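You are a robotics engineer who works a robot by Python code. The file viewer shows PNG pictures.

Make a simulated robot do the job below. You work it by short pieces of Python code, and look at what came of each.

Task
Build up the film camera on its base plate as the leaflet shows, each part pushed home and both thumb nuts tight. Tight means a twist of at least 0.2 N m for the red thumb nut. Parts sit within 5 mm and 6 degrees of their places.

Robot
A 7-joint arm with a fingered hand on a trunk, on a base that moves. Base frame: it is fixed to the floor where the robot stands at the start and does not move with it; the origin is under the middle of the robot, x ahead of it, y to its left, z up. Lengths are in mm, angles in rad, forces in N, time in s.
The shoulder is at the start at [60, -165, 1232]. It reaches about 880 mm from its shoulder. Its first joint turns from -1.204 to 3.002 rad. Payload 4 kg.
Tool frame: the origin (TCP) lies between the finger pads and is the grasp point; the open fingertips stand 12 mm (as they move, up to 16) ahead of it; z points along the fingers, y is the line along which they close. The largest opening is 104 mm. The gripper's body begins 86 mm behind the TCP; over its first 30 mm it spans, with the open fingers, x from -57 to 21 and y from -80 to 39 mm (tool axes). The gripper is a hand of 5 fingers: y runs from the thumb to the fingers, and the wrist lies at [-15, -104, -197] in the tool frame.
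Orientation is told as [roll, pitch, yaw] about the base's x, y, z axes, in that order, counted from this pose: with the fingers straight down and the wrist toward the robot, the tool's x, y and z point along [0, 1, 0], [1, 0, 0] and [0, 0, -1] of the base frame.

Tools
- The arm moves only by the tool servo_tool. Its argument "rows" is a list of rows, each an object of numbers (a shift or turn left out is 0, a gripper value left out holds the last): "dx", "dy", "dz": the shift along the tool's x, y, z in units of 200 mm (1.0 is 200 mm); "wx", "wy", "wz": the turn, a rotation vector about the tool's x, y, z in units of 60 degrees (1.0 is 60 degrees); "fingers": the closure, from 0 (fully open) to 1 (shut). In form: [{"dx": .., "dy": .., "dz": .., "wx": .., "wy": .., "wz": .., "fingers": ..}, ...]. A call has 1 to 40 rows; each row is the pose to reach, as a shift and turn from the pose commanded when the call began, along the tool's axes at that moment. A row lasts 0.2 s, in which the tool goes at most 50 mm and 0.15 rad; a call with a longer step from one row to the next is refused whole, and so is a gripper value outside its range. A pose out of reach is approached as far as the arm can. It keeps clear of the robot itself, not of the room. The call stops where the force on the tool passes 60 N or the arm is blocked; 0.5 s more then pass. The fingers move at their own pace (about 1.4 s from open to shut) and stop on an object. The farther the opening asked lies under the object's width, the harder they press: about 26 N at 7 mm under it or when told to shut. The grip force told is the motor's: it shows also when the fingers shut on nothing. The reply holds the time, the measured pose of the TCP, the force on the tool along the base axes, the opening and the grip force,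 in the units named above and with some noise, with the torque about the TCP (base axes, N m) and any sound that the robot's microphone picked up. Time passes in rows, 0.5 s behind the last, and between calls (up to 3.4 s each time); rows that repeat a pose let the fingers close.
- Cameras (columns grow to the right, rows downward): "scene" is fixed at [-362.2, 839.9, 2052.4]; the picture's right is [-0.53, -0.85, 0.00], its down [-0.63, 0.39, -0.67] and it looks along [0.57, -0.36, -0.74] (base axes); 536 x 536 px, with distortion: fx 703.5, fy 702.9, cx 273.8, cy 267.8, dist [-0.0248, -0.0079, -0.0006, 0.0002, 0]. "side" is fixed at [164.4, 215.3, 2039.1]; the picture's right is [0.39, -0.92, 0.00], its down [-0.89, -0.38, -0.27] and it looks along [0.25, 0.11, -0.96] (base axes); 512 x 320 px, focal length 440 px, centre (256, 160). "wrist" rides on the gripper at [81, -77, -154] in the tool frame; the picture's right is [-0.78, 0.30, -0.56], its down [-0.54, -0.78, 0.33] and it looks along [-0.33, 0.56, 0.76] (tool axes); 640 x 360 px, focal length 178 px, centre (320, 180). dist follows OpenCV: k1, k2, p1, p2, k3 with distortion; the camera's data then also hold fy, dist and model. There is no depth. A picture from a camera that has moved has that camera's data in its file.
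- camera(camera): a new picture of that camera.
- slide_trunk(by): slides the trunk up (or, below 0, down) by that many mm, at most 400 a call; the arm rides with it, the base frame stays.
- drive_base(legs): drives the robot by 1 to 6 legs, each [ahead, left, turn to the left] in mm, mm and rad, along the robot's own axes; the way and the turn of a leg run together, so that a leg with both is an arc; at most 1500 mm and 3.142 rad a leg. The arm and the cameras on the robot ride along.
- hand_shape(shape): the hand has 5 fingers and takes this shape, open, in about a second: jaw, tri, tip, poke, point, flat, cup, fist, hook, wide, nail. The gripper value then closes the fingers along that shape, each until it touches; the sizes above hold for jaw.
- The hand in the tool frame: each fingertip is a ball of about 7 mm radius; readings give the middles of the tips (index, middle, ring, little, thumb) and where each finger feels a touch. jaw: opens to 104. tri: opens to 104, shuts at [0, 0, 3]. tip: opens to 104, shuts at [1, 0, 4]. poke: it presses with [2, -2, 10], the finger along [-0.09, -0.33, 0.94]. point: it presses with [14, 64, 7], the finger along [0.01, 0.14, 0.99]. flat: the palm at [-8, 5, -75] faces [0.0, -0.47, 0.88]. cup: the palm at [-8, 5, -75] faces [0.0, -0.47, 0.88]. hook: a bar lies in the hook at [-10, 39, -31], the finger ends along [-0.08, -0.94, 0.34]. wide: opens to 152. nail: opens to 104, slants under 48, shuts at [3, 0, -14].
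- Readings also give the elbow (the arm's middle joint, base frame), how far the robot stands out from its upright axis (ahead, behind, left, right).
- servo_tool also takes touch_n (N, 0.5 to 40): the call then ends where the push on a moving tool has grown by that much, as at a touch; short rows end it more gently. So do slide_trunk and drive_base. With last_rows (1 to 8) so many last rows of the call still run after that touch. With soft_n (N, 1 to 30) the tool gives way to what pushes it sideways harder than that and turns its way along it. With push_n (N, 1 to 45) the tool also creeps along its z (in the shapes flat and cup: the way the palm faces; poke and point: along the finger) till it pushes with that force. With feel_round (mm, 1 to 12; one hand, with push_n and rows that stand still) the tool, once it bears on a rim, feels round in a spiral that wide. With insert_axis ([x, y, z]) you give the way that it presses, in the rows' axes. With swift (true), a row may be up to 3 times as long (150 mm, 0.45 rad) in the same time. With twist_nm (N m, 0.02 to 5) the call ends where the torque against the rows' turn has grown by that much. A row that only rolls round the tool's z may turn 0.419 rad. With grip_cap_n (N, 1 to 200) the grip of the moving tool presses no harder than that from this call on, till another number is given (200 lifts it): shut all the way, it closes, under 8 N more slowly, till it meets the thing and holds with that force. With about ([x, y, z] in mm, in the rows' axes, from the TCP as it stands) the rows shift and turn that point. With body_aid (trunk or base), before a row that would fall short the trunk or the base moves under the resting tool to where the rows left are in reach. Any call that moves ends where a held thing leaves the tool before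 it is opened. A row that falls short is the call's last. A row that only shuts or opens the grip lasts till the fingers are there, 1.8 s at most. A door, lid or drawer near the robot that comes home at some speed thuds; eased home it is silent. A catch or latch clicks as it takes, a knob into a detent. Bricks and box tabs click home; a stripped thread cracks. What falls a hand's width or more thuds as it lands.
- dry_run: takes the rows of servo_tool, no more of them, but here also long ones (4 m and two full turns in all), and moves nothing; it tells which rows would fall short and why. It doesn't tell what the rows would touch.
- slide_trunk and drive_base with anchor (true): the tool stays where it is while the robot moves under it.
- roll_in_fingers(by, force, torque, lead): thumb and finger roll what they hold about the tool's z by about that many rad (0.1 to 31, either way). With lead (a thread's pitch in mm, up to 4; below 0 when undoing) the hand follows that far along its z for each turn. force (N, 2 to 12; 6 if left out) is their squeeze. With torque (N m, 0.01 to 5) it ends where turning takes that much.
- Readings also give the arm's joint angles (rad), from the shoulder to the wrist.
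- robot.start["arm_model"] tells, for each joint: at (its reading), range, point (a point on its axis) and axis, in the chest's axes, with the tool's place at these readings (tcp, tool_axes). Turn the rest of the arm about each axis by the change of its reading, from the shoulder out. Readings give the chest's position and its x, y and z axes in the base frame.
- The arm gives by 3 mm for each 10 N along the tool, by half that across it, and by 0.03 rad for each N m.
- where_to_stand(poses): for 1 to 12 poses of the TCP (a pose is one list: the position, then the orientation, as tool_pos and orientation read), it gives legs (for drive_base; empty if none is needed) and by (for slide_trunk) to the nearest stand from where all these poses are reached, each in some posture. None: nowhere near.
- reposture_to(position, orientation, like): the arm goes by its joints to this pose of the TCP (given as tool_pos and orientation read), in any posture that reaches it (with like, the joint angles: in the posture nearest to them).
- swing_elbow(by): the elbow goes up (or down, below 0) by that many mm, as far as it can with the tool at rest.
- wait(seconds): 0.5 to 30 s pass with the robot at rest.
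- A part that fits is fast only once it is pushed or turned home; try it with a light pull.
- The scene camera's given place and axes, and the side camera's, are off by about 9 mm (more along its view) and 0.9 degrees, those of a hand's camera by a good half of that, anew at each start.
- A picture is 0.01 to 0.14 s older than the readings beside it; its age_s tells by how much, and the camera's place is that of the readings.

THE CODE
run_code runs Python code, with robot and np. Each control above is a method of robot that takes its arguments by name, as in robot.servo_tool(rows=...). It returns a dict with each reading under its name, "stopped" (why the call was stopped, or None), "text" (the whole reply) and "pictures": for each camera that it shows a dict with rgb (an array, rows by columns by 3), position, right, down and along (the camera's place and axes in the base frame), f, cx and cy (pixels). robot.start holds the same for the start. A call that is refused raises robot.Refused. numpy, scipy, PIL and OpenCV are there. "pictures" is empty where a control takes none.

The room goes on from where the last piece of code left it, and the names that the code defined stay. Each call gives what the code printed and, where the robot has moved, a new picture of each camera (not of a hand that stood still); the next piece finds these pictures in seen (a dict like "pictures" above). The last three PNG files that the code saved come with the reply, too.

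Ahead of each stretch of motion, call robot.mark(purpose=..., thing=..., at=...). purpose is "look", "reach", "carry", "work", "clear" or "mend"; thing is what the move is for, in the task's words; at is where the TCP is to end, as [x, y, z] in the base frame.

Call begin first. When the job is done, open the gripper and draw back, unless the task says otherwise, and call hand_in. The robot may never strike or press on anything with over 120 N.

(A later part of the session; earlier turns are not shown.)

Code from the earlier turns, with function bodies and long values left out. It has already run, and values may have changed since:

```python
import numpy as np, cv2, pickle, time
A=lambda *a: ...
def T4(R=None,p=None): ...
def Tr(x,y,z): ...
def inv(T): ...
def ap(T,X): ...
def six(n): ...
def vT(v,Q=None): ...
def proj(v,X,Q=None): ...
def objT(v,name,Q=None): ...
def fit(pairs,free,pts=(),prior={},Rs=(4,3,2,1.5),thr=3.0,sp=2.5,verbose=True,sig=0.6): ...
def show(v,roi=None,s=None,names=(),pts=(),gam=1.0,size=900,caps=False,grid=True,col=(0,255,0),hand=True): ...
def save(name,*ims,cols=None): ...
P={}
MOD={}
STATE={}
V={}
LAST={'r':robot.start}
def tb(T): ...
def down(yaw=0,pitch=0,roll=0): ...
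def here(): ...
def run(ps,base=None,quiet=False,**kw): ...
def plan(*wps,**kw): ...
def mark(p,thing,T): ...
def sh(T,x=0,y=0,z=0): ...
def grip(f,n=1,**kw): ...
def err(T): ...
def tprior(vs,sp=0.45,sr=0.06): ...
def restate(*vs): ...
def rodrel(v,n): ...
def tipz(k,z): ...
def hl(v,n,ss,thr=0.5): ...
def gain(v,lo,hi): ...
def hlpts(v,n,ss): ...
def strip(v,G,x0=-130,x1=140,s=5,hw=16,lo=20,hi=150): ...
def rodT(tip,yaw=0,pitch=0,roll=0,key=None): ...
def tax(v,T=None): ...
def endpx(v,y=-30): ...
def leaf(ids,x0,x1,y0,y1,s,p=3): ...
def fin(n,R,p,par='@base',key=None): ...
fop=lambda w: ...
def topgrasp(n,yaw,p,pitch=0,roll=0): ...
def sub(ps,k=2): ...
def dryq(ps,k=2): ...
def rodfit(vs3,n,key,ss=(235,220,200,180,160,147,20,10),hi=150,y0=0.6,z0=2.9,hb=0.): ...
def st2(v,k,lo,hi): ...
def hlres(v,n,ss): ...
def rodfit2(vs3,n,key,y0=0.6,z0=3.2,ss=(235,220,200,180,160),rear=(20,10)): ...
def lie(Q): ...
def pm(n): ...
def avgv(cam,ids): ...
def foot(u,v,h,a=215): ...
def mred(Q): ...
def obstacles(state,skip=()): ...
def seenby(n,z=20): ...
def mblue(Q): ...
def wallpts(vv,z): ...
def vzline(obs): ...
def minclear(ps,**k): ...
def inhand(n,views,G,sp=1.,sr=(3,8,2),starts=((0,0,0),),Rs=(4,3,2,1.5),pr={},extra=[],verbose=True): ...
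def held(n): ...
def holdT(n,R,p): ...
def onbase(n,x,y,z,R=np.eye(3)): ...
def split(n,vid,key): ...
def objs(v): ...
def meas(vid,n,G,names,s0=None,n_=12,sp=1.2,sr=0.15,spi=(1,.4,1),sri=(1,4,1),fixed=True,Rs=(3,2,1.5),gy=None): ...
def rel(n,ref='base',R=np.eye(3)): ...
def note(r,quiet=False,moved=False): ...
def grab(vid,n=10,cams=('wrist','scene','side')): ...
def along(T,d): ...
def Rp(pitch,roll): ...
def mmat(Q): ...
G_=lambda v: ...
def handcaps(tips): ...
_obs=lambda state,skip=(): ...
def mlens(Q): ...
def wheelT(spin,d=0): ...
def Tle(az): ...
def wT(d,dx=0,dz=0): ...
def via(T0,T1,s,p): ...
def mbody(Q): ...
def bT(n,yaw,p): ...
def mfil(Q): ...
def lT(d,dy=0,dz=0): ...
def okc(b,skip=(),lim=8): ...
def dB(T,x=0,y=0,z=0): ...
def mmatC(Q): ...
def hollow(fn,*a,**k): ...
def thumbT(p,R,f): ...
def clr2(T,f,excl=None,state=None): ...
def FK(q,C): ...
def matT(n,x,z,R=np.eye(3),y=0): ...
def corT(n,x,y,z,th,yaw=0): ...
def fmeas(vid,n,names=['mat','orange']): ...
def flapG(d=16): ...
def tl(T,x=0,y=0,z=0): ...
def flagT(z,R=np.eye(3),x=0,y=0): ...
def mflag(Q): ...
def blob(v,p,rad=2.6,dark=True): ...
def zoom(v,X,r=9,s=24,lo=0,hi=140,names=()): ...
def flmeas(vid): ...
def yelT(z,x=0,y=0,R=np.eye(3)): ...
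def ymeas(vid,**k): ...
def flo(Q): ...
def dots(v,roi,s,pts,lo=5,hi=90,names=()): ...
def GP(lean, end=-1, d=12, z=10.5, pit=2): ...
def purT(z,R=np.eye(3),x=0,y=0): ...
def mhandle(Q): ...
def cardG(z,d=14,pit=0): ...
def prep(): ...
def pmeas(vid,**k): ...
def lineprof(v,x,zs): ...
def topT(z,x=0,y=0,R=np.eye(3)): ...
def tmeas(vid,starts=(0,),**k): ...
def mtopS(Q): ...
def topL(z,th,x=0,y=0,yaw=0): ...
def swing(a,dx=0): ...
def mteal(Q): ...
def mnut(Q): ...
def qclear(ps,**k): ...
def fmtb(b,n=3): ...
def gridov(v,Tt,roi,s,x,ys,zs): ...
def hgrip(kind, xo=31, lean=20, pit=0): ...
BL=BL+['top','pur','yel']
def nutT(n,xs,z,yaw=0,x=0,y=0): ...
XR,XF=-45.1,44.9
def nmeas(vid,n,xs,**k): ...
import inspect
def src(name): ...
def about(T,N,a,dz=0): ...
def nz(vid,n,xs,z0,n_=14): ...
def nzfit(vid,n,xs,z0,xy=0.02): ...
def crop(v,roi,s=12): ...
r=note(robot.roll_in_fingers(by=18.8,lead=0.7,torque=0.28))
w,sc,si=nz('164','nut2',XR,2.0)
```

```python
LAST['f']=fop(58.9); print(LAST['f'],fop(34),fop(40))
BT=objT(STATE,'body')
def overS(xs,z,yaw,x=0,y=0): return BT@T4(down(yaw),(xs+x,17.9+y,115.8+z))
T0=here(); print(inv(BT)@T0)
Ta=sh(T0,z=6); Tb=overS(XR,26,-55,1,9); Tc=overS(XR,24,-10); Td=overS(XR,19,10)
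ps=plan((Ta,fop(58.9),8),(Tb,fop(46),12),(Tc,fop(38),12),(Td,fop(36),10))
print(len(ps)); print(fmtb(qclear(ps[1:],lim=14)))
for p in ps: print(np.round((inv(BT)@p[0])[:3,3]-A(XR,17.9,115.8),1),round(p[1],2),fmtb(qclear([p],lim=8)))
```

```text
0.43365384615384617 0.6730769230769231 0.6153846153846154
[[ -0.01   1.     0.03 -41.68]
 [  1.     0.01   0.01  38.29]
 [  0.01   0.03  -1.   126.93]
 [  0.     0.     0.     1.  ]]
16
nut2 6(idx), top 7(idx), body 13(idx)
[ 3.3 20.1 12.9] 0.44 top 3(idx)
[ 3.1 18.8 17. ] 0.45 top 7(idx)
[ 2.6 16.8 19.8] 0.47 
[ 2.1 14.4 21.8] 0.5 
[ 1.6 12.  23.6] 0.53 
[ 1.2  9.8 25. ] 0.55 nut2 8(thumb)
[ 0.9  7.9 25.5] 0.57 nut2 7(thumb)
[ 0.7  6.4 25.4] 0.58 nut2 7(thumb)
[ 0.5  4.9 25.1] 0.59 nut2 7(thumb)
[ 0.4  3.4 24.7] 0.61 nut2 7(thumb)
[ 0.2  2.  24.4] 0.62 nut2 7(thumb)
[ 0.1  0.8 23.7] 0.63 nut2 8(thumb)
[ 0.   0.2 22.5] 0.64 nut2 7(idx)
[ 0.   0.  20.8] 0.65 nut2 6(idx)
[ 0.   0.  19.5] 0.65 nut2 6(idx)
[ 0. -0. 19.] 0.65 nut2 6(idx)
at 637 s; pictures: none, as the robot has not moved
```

```python
Ta=sh(T0,z=9); Tb=overS(XR,29,-55,1,9); Tc=overS(XR,27,-10); Td=overS(XR,22,10)
ps=plan((Ta,fop(58.9),8),(Tb,fop(46),12),(Tc,fop(38),12),(Td,fop(36),10))
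mark('mend','rear red thumb nut',Td)
r=run(ps)
w,sc,si=nz('165','nut2',XR,4.0)
err(overS(XR,14,10))
```

```text
t 641.3 stop:None | tcp [-45.8  14.3 207.4] F [-0.   0.5  0.4] M [-0.02 -0.03  0.  ] open 37.5 grip 0.0 
loc [-0.34  0.38 -0.26  0.06  0.09 -0.08]
nut [ 0.17 -0.1   3.21] tcp [-1.21  0.18 22.82]
err tool axes [ 1.16  0.39 -8.82] [ 0.11 -0.19  0.21]
at 641 s; pictures: scene, wrist, side, a.png
```

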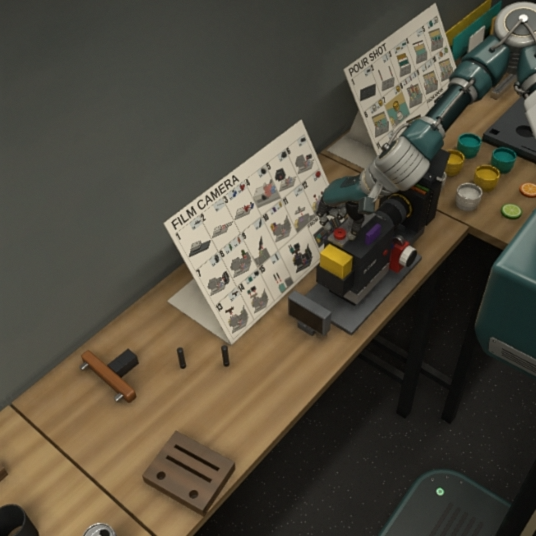

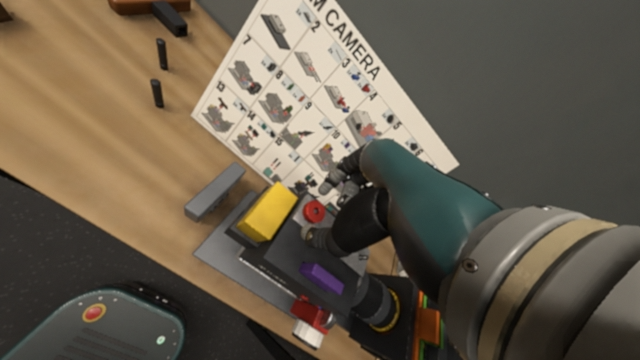

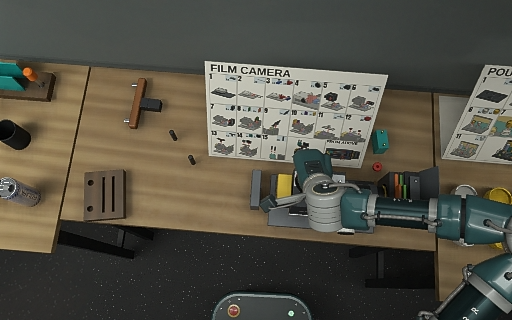

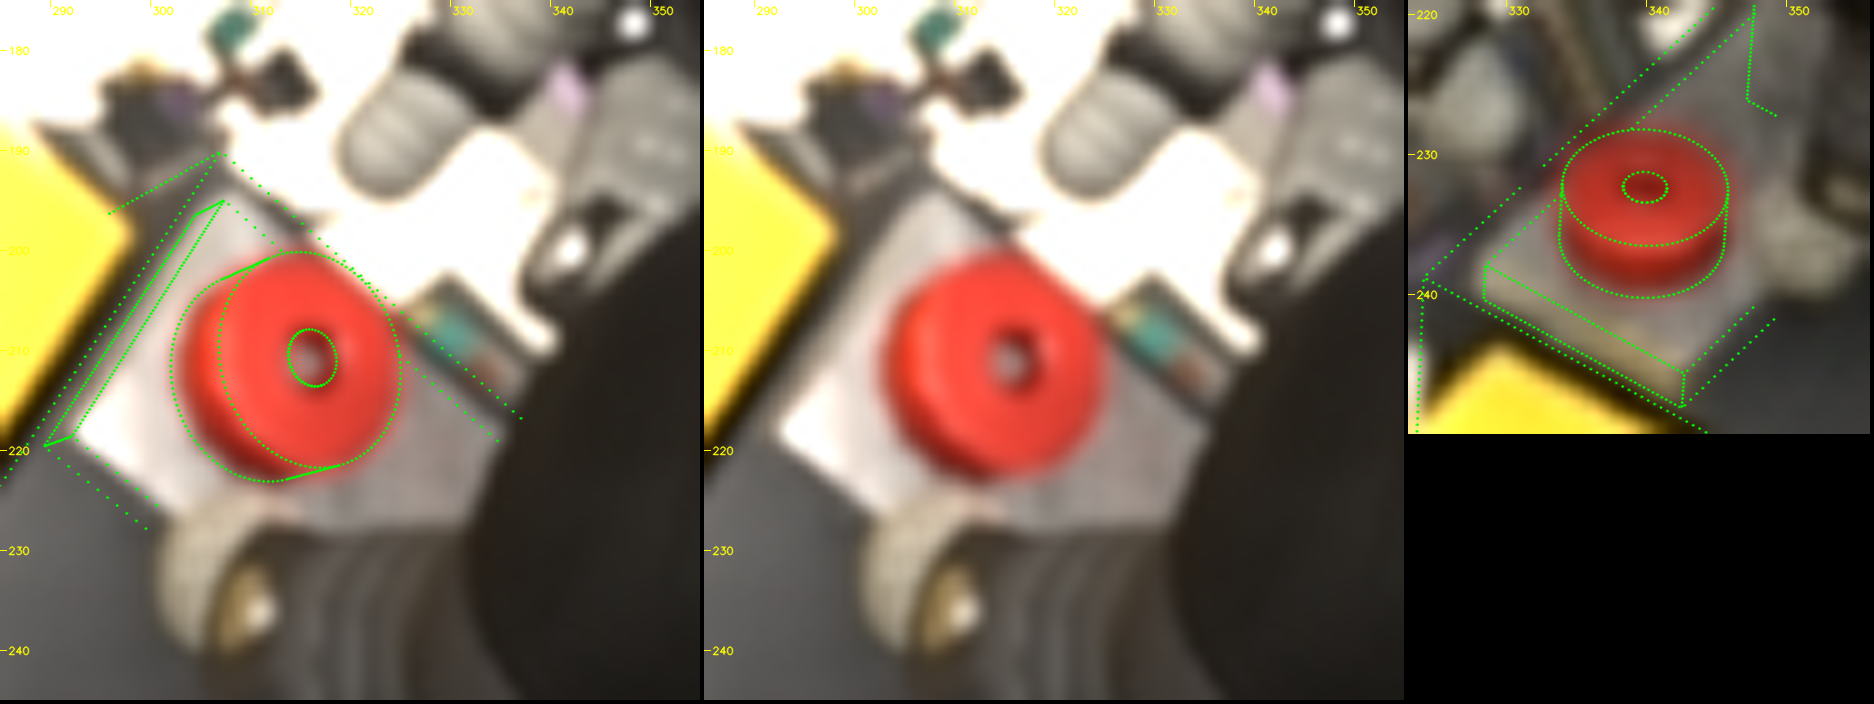

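```python
Tg=overS(XR,14,10)
mark('reach','rear red thumb nut',Tg)
ps=plan((Tg,fop(30),6))
r=run(ps,touch_n=3)
r=grip(1.0,1,grip_cap_n=10)
print(r['text'])
w,sc,si=nz('166','nut2',XR,3.3)
```

```text
t 642.6 stop:None | tcp [-44.1  15.6 199.8] F [ 0.4  0.6 -0.2] M [-0.02  0.04 -0.04] open 29.2 grip 0.2 
t 643.9 stop:None | tcp [-43.8  16.  199.7] F [-0.8  1.   0. ] M [-0.02 -0.03  0.02] open 20.7 grip 9.9 {'mean force': [-0.01, 0.53, 0.1], 'touch': [[-1.3, 10.6, 4.6], None, None, None, [1.4, -13.3, 1.8]]}
t: 643.9
tool_pos: [424.2, 214.6, 1060.5]
orientation: [0.001, -0.003, 0.493]
force: [0.7, 1.1, 0.0]
mean force: [-0.01, 0.53, 0.1]
ft_torque: [-0.04, 0.01, 0.02]
opening: 20.7
grasp_force: 9.9
shape: tip
fingertips: [[0.5, 15.2, 4.3], [-9.1, -2.7, -50.9], [-25.0, -6.9, -59.4], [-34.7, -8.2, -65.8], [0.1, -18.0, 1.7]]
touch: [[-1.3, 10.6, 4.6], -, -, -, [1.4, -13.3, 1.8]]
joint angles: [2.049, 0.721, -2.154, 2.293, 0.962, -1.086, 1.63]
elbow: [381.6, -137.6, 1385.1]
joints allow a turn about the tool's z of: [1.745, -0.698]
trunk travel left (down, up): [-770.0, 140.0]
robot x, y, heading: [-32.8, 106.5, 0.354]
stands out: [508.0, 240.0, 240.0, 456.0]
chest position: [-26.8, 109.8, 1274.3]
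chest axes: [[0.9382, 0.3462, -0.0026], [-0.3462, 0.9382, 0.0021], [0.0032, -0.0011, 1.0]]
loc [ 0.48 -0.13  0.92  0.02  0.07 -0.26]
nut [ 0.28 -0.13  3.01] tcp [-0.18  0.81 13.74]
at 644 s; pictures: scene, wrist, side, a.png
```

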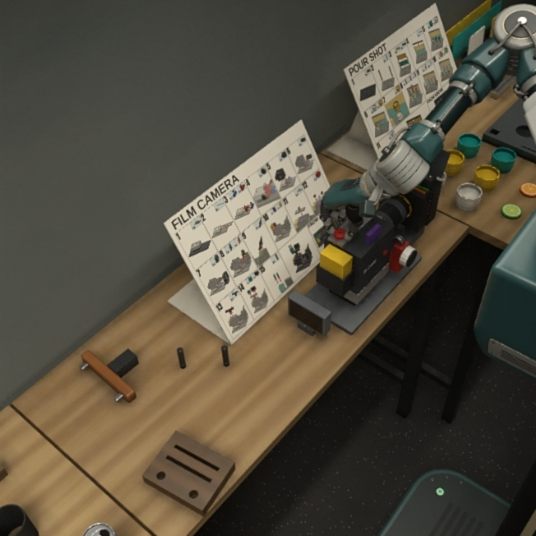

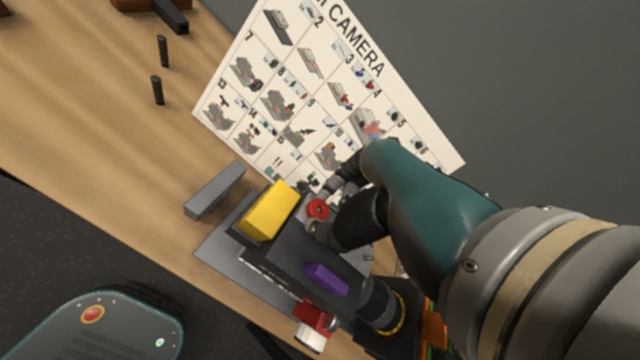

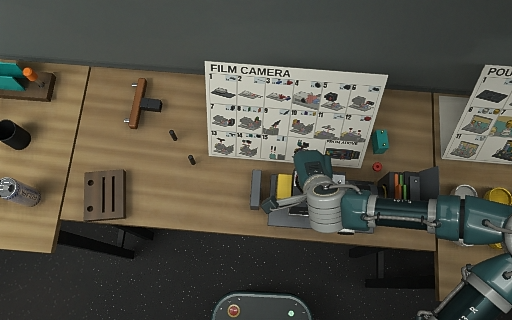

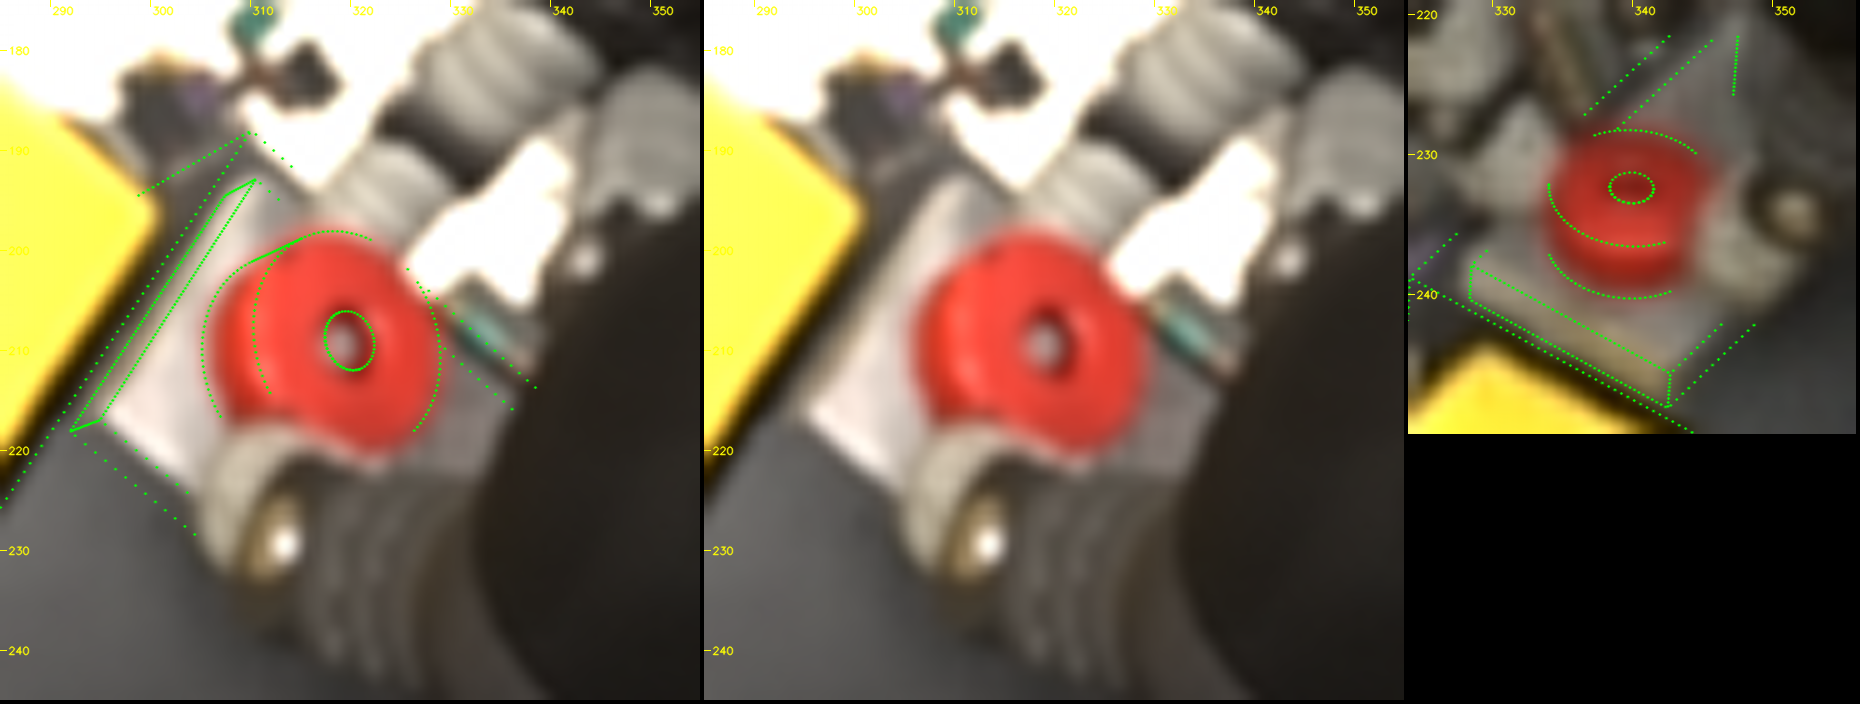

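```python
T0=here(); N0=BT@Tr(XR,17.9,120)
ps=[(about(T0,N0,a),None) for a in np.linspace(4,40,10)]
mark('work','rear red thumb nut',ps[-1][0])
r=run(ps,twist_nm=0.16)
print(r['text'])
```

```text
t 647.1 stop:None | tcp [-43.7  15.  199. ] F [-0.3  1.4  2.6] M [-0.01 -0.02  0.11] open 17.6 grip 9.9 {'touch': [[-0.2, 11.3, 3.9], None, None, None, [0.2, -12.1, 3.1]]}
t: 647.1
tool_pos: [424.0, 214.0, 1060.8]
orientation: [0.001, -0.003, -0.197]
force: [1.2, 0.7, 2.6]
ft_torque: [-0.02, 0.0, 0.11]
opening: 17.6
grasp_force: 9.9
shape: tip
fingertips: [[0.5, 15.2, 4.3], [-8.5, -2.1, -58.1], [-24.9, -4.3, -65.9], [-37.0, -5.2, -70.9], [-0.4, -19.0, 3.2]]
touch: [[-0.2, 11.3, 3.9], -, -, -, [0.2, -12.1, 3.1]]
joint angles: [1.993, 0.489, -2.068, 2.197, 1.182, -1.52, 2.272]
elbow: [399.0, -61.1, 1394.6]
joints allow a turn about the tool's z of: [1.047, -1.396]
trunk travel left (down, up): [-770.0, 140.0]
robot x, y, heading: [-32.9, 106.5, 0.354]
stands out: [505.0, 240.0, 240.0, 385.0]
chest position: [-28.6, 110.1, 1277.1]
chest axes: [[0.938, 0.3465, -0.0028], [-0.3465, 0.9381, 0.0013], [0.0031, -0.0002, 1.0]]
at 647 s; pictures: scene, wrist, side
```

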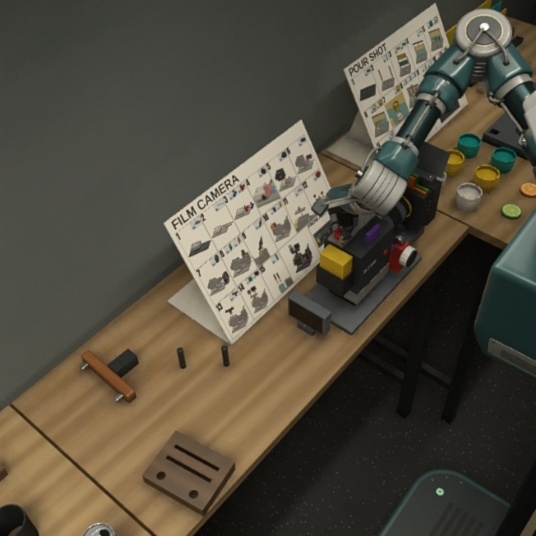

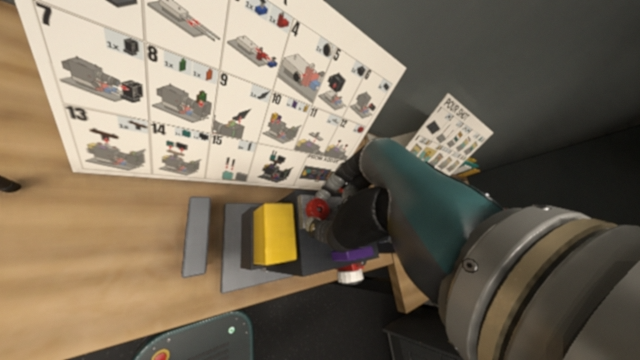

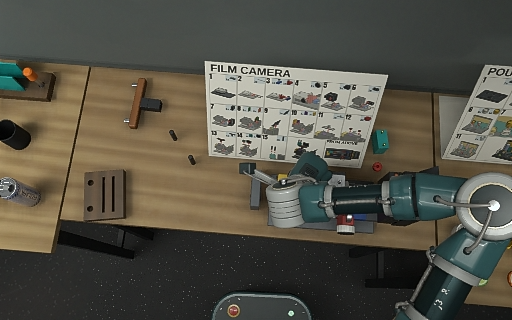

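```python
rs=[robot.camera(camera='side') for _ in range(12)]
print([k for k in rs[0].keys()])
if 'ft_torque' in rs[0]: print(np.mean([x['ft_torque'] for x in rs],0),np.std([x['ft_torque'] for x in rs],0),np.mean([x['force'] for x in rs],0))
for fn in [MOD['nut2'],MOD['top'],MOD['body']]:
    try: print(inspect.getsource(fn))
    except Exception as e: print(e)
ims=[]
X=ap(BT,A(XF,17.9,118))
for vid in [str(i) for i in range(150,167)]:
    if 'wr'+vid not in V: continue
    v=V['wr'+vid]; p=proj(v,X[None] if X.ndim==1 else X); p=np.ravel(p)[:2]
    print(vid,np.round(p),np.round(tb(vT(v))[:3,3]))
    if 25<p[0]<615 and 25<p[1]<335:
        x,y=int(p[0]),int(p[1]); ims.append(show(v,(x-22,y-22,x+22,y+22),s=9))
save('a.png',*ims,cols=5)
```

```text
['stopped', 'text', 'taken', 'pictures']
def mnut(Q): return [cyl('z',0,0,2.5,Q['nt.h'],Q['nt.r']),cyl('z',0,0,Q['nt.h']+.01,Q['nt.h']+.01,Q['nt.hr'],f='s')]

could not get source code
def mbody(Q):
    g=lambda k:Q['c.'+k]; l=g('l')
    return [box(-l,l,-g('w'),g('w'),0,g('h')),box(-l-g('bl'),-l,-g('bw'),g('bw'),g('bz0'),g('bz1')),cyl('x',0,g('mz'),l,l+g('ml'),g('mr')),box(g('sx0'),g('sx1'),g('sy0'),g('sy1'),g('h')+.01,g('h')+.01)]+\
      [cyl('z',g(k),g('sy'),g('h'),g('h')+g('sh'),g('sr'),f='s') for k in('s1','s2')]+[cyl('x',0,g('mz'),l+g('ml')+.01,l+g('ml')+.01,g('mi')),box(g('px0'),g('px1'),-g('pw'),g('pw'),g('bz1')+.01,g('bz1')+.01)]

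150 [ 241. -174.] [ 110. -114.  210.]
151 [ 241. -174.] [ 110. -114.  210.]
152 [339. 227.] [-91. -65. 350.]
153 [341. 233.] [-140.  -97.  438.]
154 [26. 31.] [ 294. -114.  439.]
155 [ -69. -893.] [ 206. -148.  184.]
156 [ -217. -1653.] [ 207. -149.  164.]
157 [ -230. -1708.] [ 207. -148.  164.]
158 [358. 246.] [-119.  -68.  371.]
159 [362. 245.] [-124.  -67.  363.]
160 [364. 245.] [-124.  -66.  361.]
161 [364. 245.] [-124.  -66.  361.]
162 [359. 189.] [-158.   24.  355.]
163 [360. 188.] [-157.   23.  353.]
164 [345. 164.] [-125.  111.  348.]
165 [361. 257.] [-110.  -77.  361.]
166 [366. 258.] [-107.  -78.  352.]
at 647 s; pictures: a.png
```

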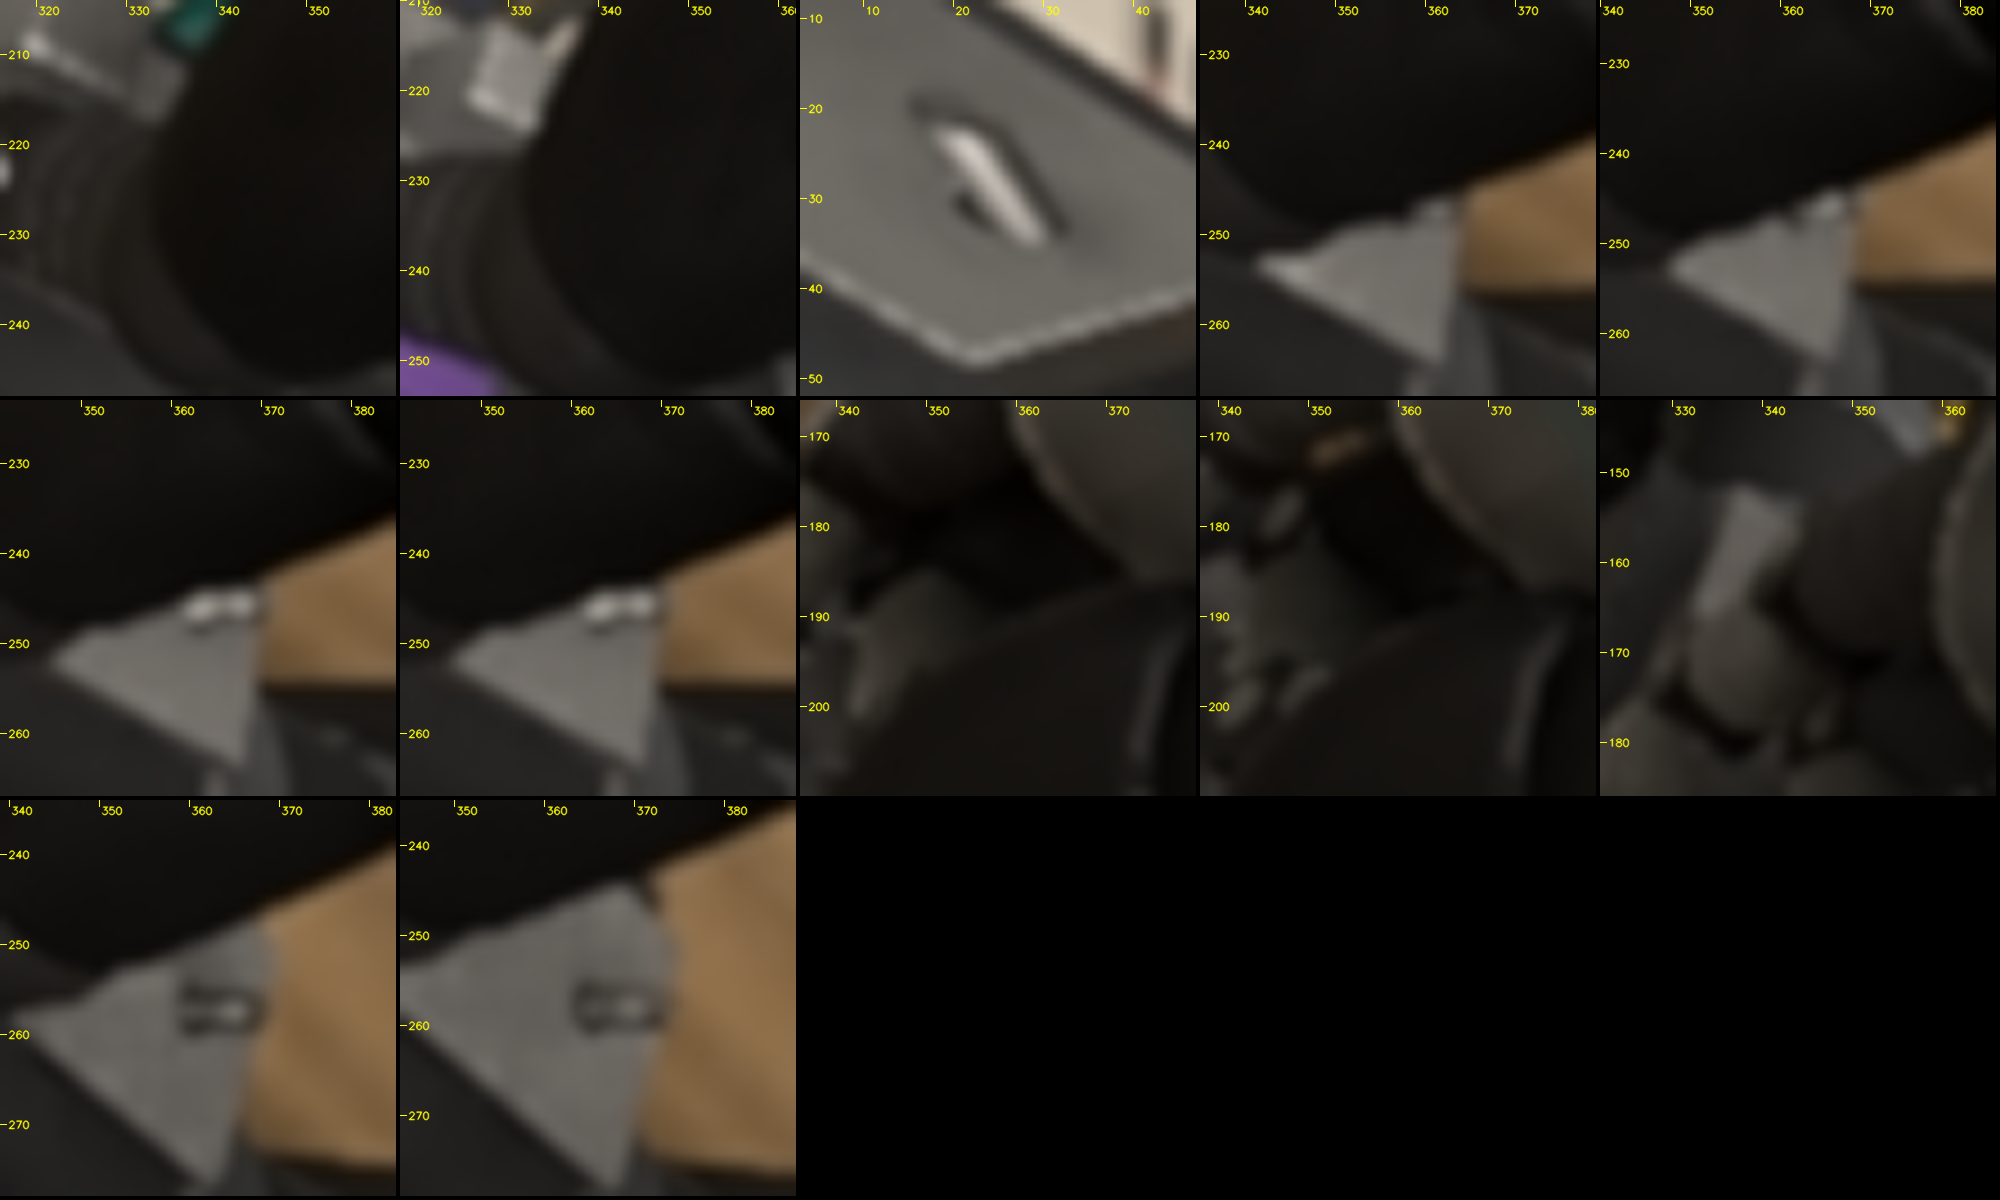

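```python
ims=[]
for vid in [str(i) for i in range(0,167)]:
    if 'wr'+vid not in V: continue
    v=V['wr'+vid]; X=objT(STATE,'nut1')[:3,3]; C=vT(v); d=np.linalg.norm(C[:3,3]-X); p=np.ravel(proj(v,X[None]))[:2]
    zc=(inv(C)@np.r_[X,1])[2]
    if zc>0 and 10<p[0]<630 and 10<p[1]<350 and d<300:
        el=np.degrees(np.arcsin(tb(C)[2,3]/d)); print(vid,round(d),round(el),np.round(p),round(178/zc,2))
for vid in ['155','156','157']:
    ims.append(show(V['wr'+vid],'nut1',size=480,names=[])); 
for vid in ['155','156','157']:
    ims.append(show(V['wr'+vid],'nut1',size=480,names=['nut1']))
save('a.png',*ims,cols=3)
```

```text
31 252 83 [159. 247.] 0.99
32 214 82 [148. 247.] 1.2
38 276 39 [295. 177.] 0.65
39 280 39 [297. 180.] 0.64
40 282 39 [299. 181.] 0.64
41 282 39 [302. 183.] 0.64
42 249 41 [320. 172.] 0.71
43 249 41 [321. 172.] 0.72
44 279 39 [297. 181.] 0.64
45 280 38 [302. 182.] 0.64
46 285 38 [308. 187.] 0.63
57 296 50 [402. 209.] 0.67
58 251 65 [398. 324.] 0.97
64 261 44 [366. 347.] 0.95
81 291 80 [191. 225.] 0.77
82 291 80 [191. 225.] 0.77
83 290 80 [191. 227.] 0.77
84 222 43 [ 76. 232.] 1.38
92 292 41 [344. 206.] 0.62
93 275 45 [359. 217.] 0.68
94 277 45 [357. 216.] 0.67
at 647 s; pictures: a.png
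```

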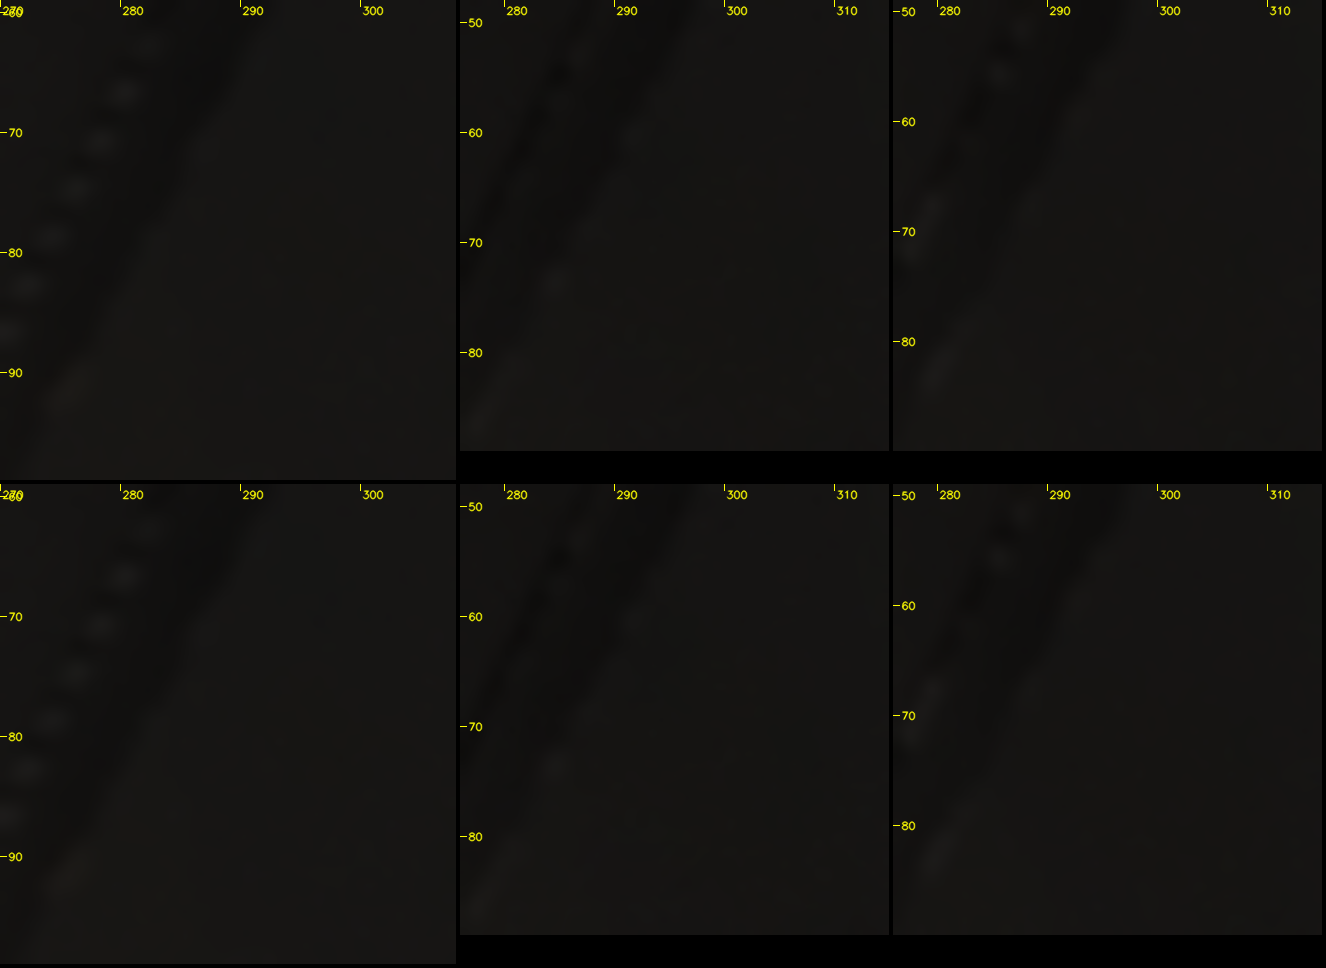

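```python
print(tb(objT(STATE,'leaf')))
print({k:round(v,1) for k,v in P.items() if k.startswith('lf') or k.startswith('leaf') or k.startswith('nt.') or k.startswith('tp.') or k.startswith('c.s')})
```

```text
[[   1.      0.01   -0.01 -285.2 ]
 [  -0.01    0.5    -0.87  105.77]
 [  -0.      0.87    0.5     3.69]
 [   0.      0.      0.      1.  ]]
{'lf.w': 421.4, 'lf.h': 301.0, 'lf.t': 2.0, 'leaf0.x': -285.2, 'leaf0.y': 105.8, 'leaf0.rz': -0.5, 'leaf0.z': 3.7, 'leaf0.rx': 60.0, 'c.sx0': -19.8, 'c.sx1': 20.1, 'c.sy0': -36.5, 'c.sy1': -25.6, 'c.s1': -45.1, 'c.s2': 44.9, 'c.sy': 17.9, 'c.sh': 19.4, 'tp.l': 116.2, 'tp.w': 34.9, 'tp.h': 7.0, 'tp.pl': 14.9, 'tp.pw': 15.6, 'tp.ph': 34.8, 'tp.hx': 45.1, 'tp.hr': 3.0, 'leaf20.x': 358.3, 'leaf20.y': 144.9, 'leaf20.rz': 0.0, 'leaf20.z': 4.6, 'leaf20.rx': 59.7, 'leaf0.ry': -0.2, 'c.sr': 2.6, 'nt.r': 11.7, 'nt.h': 12.9, 'nt.hr': 3.1}
at 647 s; pictures: none, as the robot has not moved
```

```python
ids=[k for k in V if k[:2]=='wr']
im=leaf(ids,335,421,85,180,9)
from PIL import Image
Image.fromarray(im).save('l.png')
ims=[]
for vid in ['84','64','42','57']:
    ims.append(show(V['wr'+vid],'nut1',size=440,names=[]))
for vid in ['155','156','157']:
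    v=V['wr'+vid]; p=(318,208); ims.append(show(v,(295,190,340,235),s=10))
save('a.png',*ims,cols=4)
```

```text
px/mm [1.05 1.2  1.4 ]
at 647 s; pictures: l.png, a.png
```

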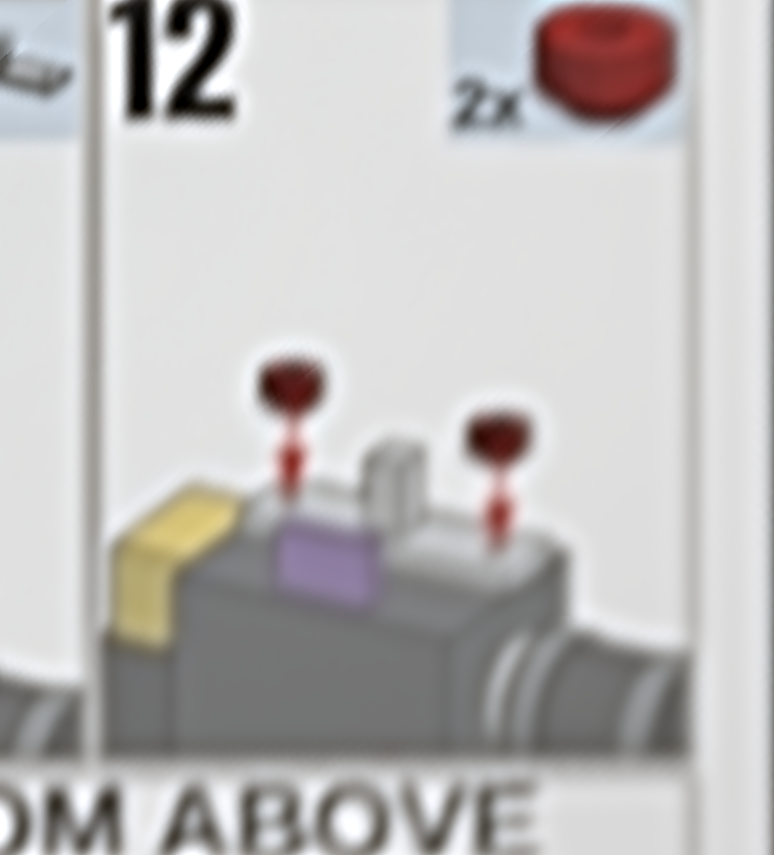

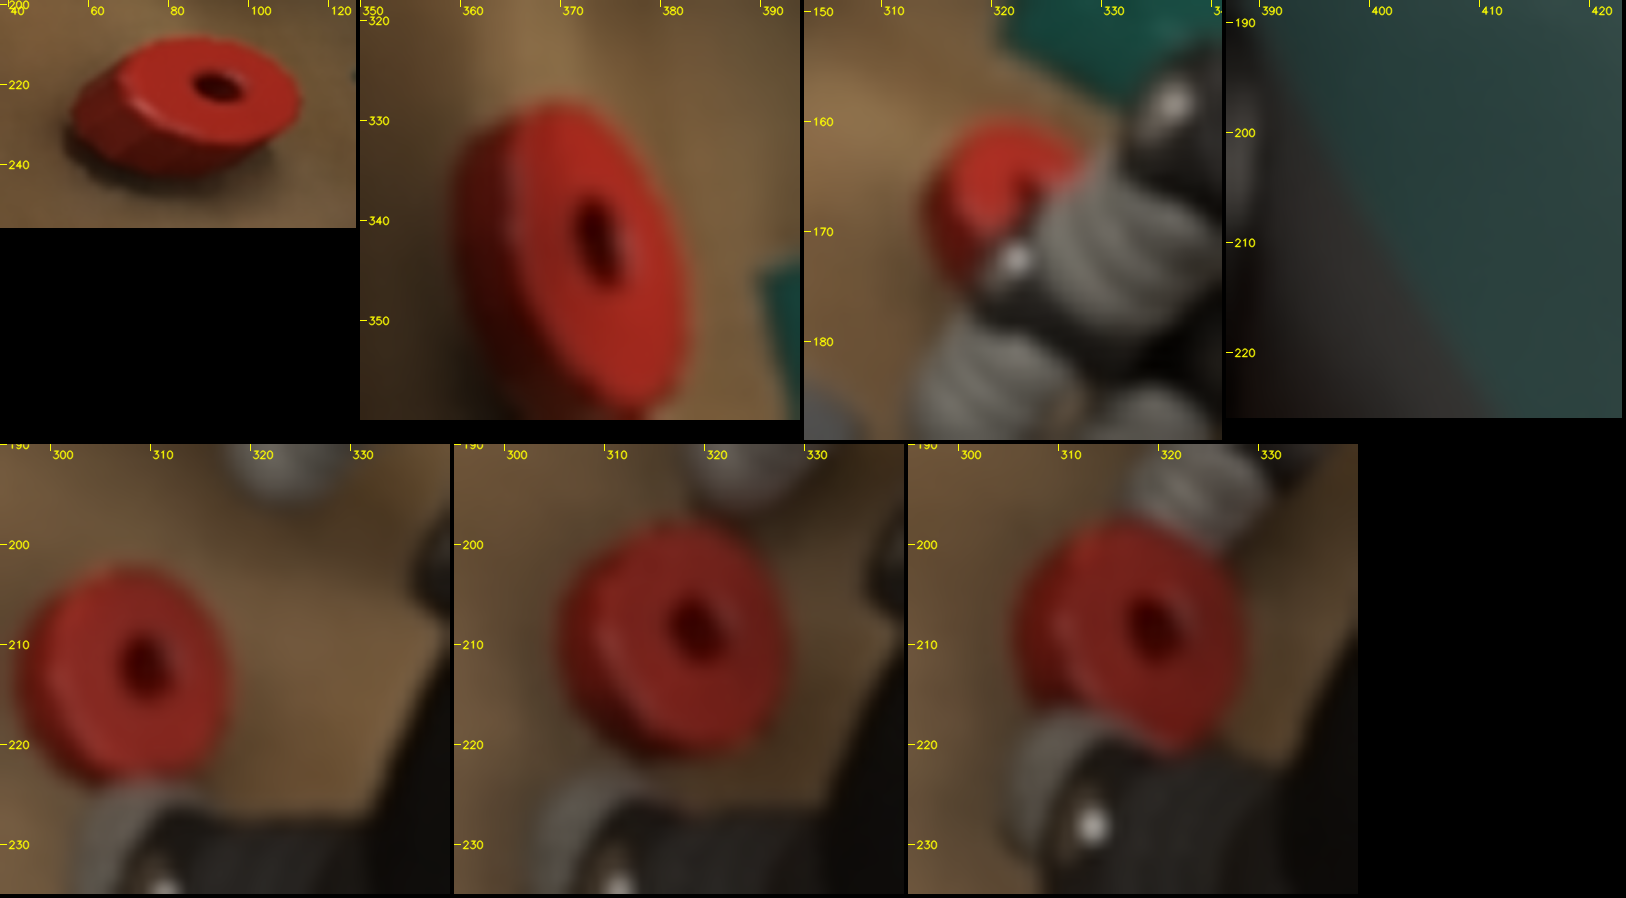

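```python
mark('work','rear red thumb nut',here())
r=grip(1.0,1,grip_cap_n=22)
print(r['fingertips'],r['ft_torque'])
```

```text
t 647.7 stop:None | tcp [-43.2  14.4 198.5] F [-0.1  0.   0.7] M [ 0.03 -0.01  0.08] open 17.6 grip 21.7 {'mean force': [0.77, 1.2, 0.81], 'touch': [[1.7, 10.5, 3.9], None, None, None, [1.4, -12.4, 2.0]]}
[[1.2, 14.7, 4.3], [-8.5, -2.1, -58.1], [-24.6, -4.9, -64.5], [-37.9, -5.1, -70.2], [1.3, -17.3, 1.8]] [0.0, -0.03, 0.08]
at 648 s; pictures: scene, wrist, side
```

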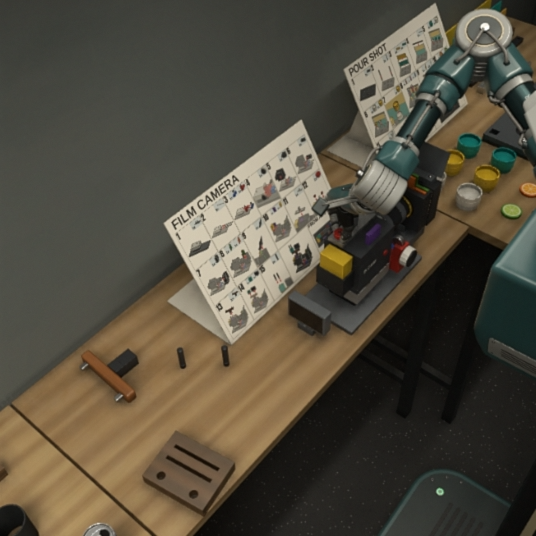

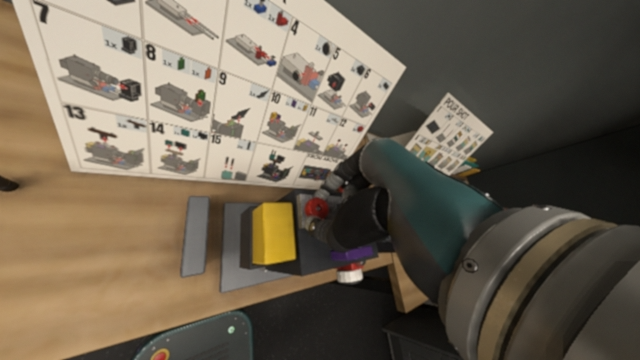

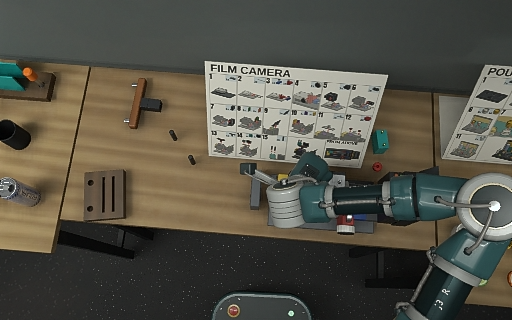

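```python
T0=here(); N0=BT@Tr(XR,17.9,120)
ps=[(about(T0,N0,a),None) for a in np.linspace(3,24,8)]
mark('work','rear red thumb nut',ps[-1][0])
r=run(ps,twist_nm=0.18)
print(r['text'])
```

```text
t 650.9 stop:None | tcp [-43.9  14.5 199. ] F [1.3 2.2 1.2] M [ 0.03 -0.01  0.21] open 14.5 grip 22.1 {'touch': [[0.3, 11.7, 3.8], None, None, None, [-1.2, -12.3, 2.5]]}
t: 650.9
tool_pos: [423.1, 213.3, 1061.3]
orientation: [0.001, -0.001, -0.62]
force: [2.5, -0.5, 1.2]
ft_torque: [0.0, -0.03, 0.21]
opening: 14.5
grasp_force: 22.1
shape: tip
fingertips: [[-0.3, 14.9, 4.2], [-8.5, -2.1, -58.1], [-25.0, -4.6, -65.6], [-37.9, -5.1, -70.2], [-1.8, -17.6, 2.4]]
touch: [[0.3, 11.7, 3.8], -, -, -, [-1.2, -12.3, 2.5]]
joint angles: [1.95, 0.38, -2.025, 2.054, 1.4, -1.693, 2.583]
elbow: [405.1, -20.8, 1387.8]
joints allow a turn about the tool's z of: [1.047, -1.92]
trunk travel left (down, up): [-770.0, 140.0]
robot x, y, heading: [-32.9, 106.4, 0.352]
stands out: [503.0, 240.0, 240.0, 348.0]
chest position: [-27.7, 109.8, 1276.8]
chest axes: [[0.9382, 0.346, -0.0029], [-0.346, 0.9382, 0.0016], [0.0033, -0.0005, 1.0]]
at 651 s; pictures: scene, wrist, side
```

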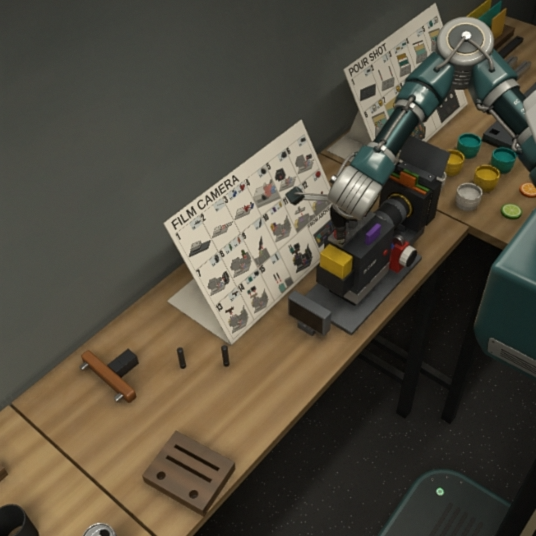

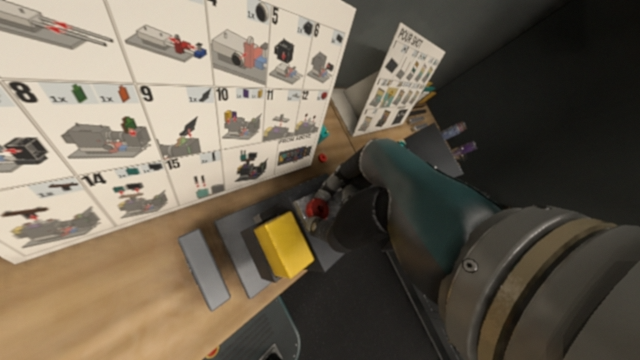

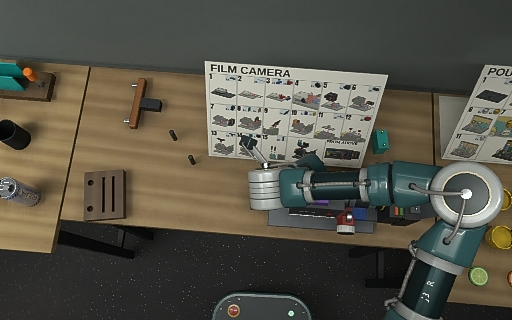

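```python
T0=here()
for a in [0,10,20,30,40]:
    print(a,fmtb(qclear([(about(T0,N0,a),fop(18))],skip=('nut2',),lim=30)))
w,sc,si=nz('167','nut2',XR,3.0)
```

```text
0 top 3(idx), body 6(idx), yel 14(thumb)
10 top 3(idx), body 6(idx), yel 14(thumb)
20 top 3(idx), body 6(idx), yel 13(thumb)
30 top 3(idx), body 6(idx), yel 13(thumb)
40 top 2(idx), body 6(idx), yel 13(thumb)
loc [ 0.04  0.85  1.65  0.03  0.24 -0.28]
nut [ 0.09 -0.13  2.72] tcp [ 1.24  0.34 12.87]
at 651 s; pictures: a.png
```

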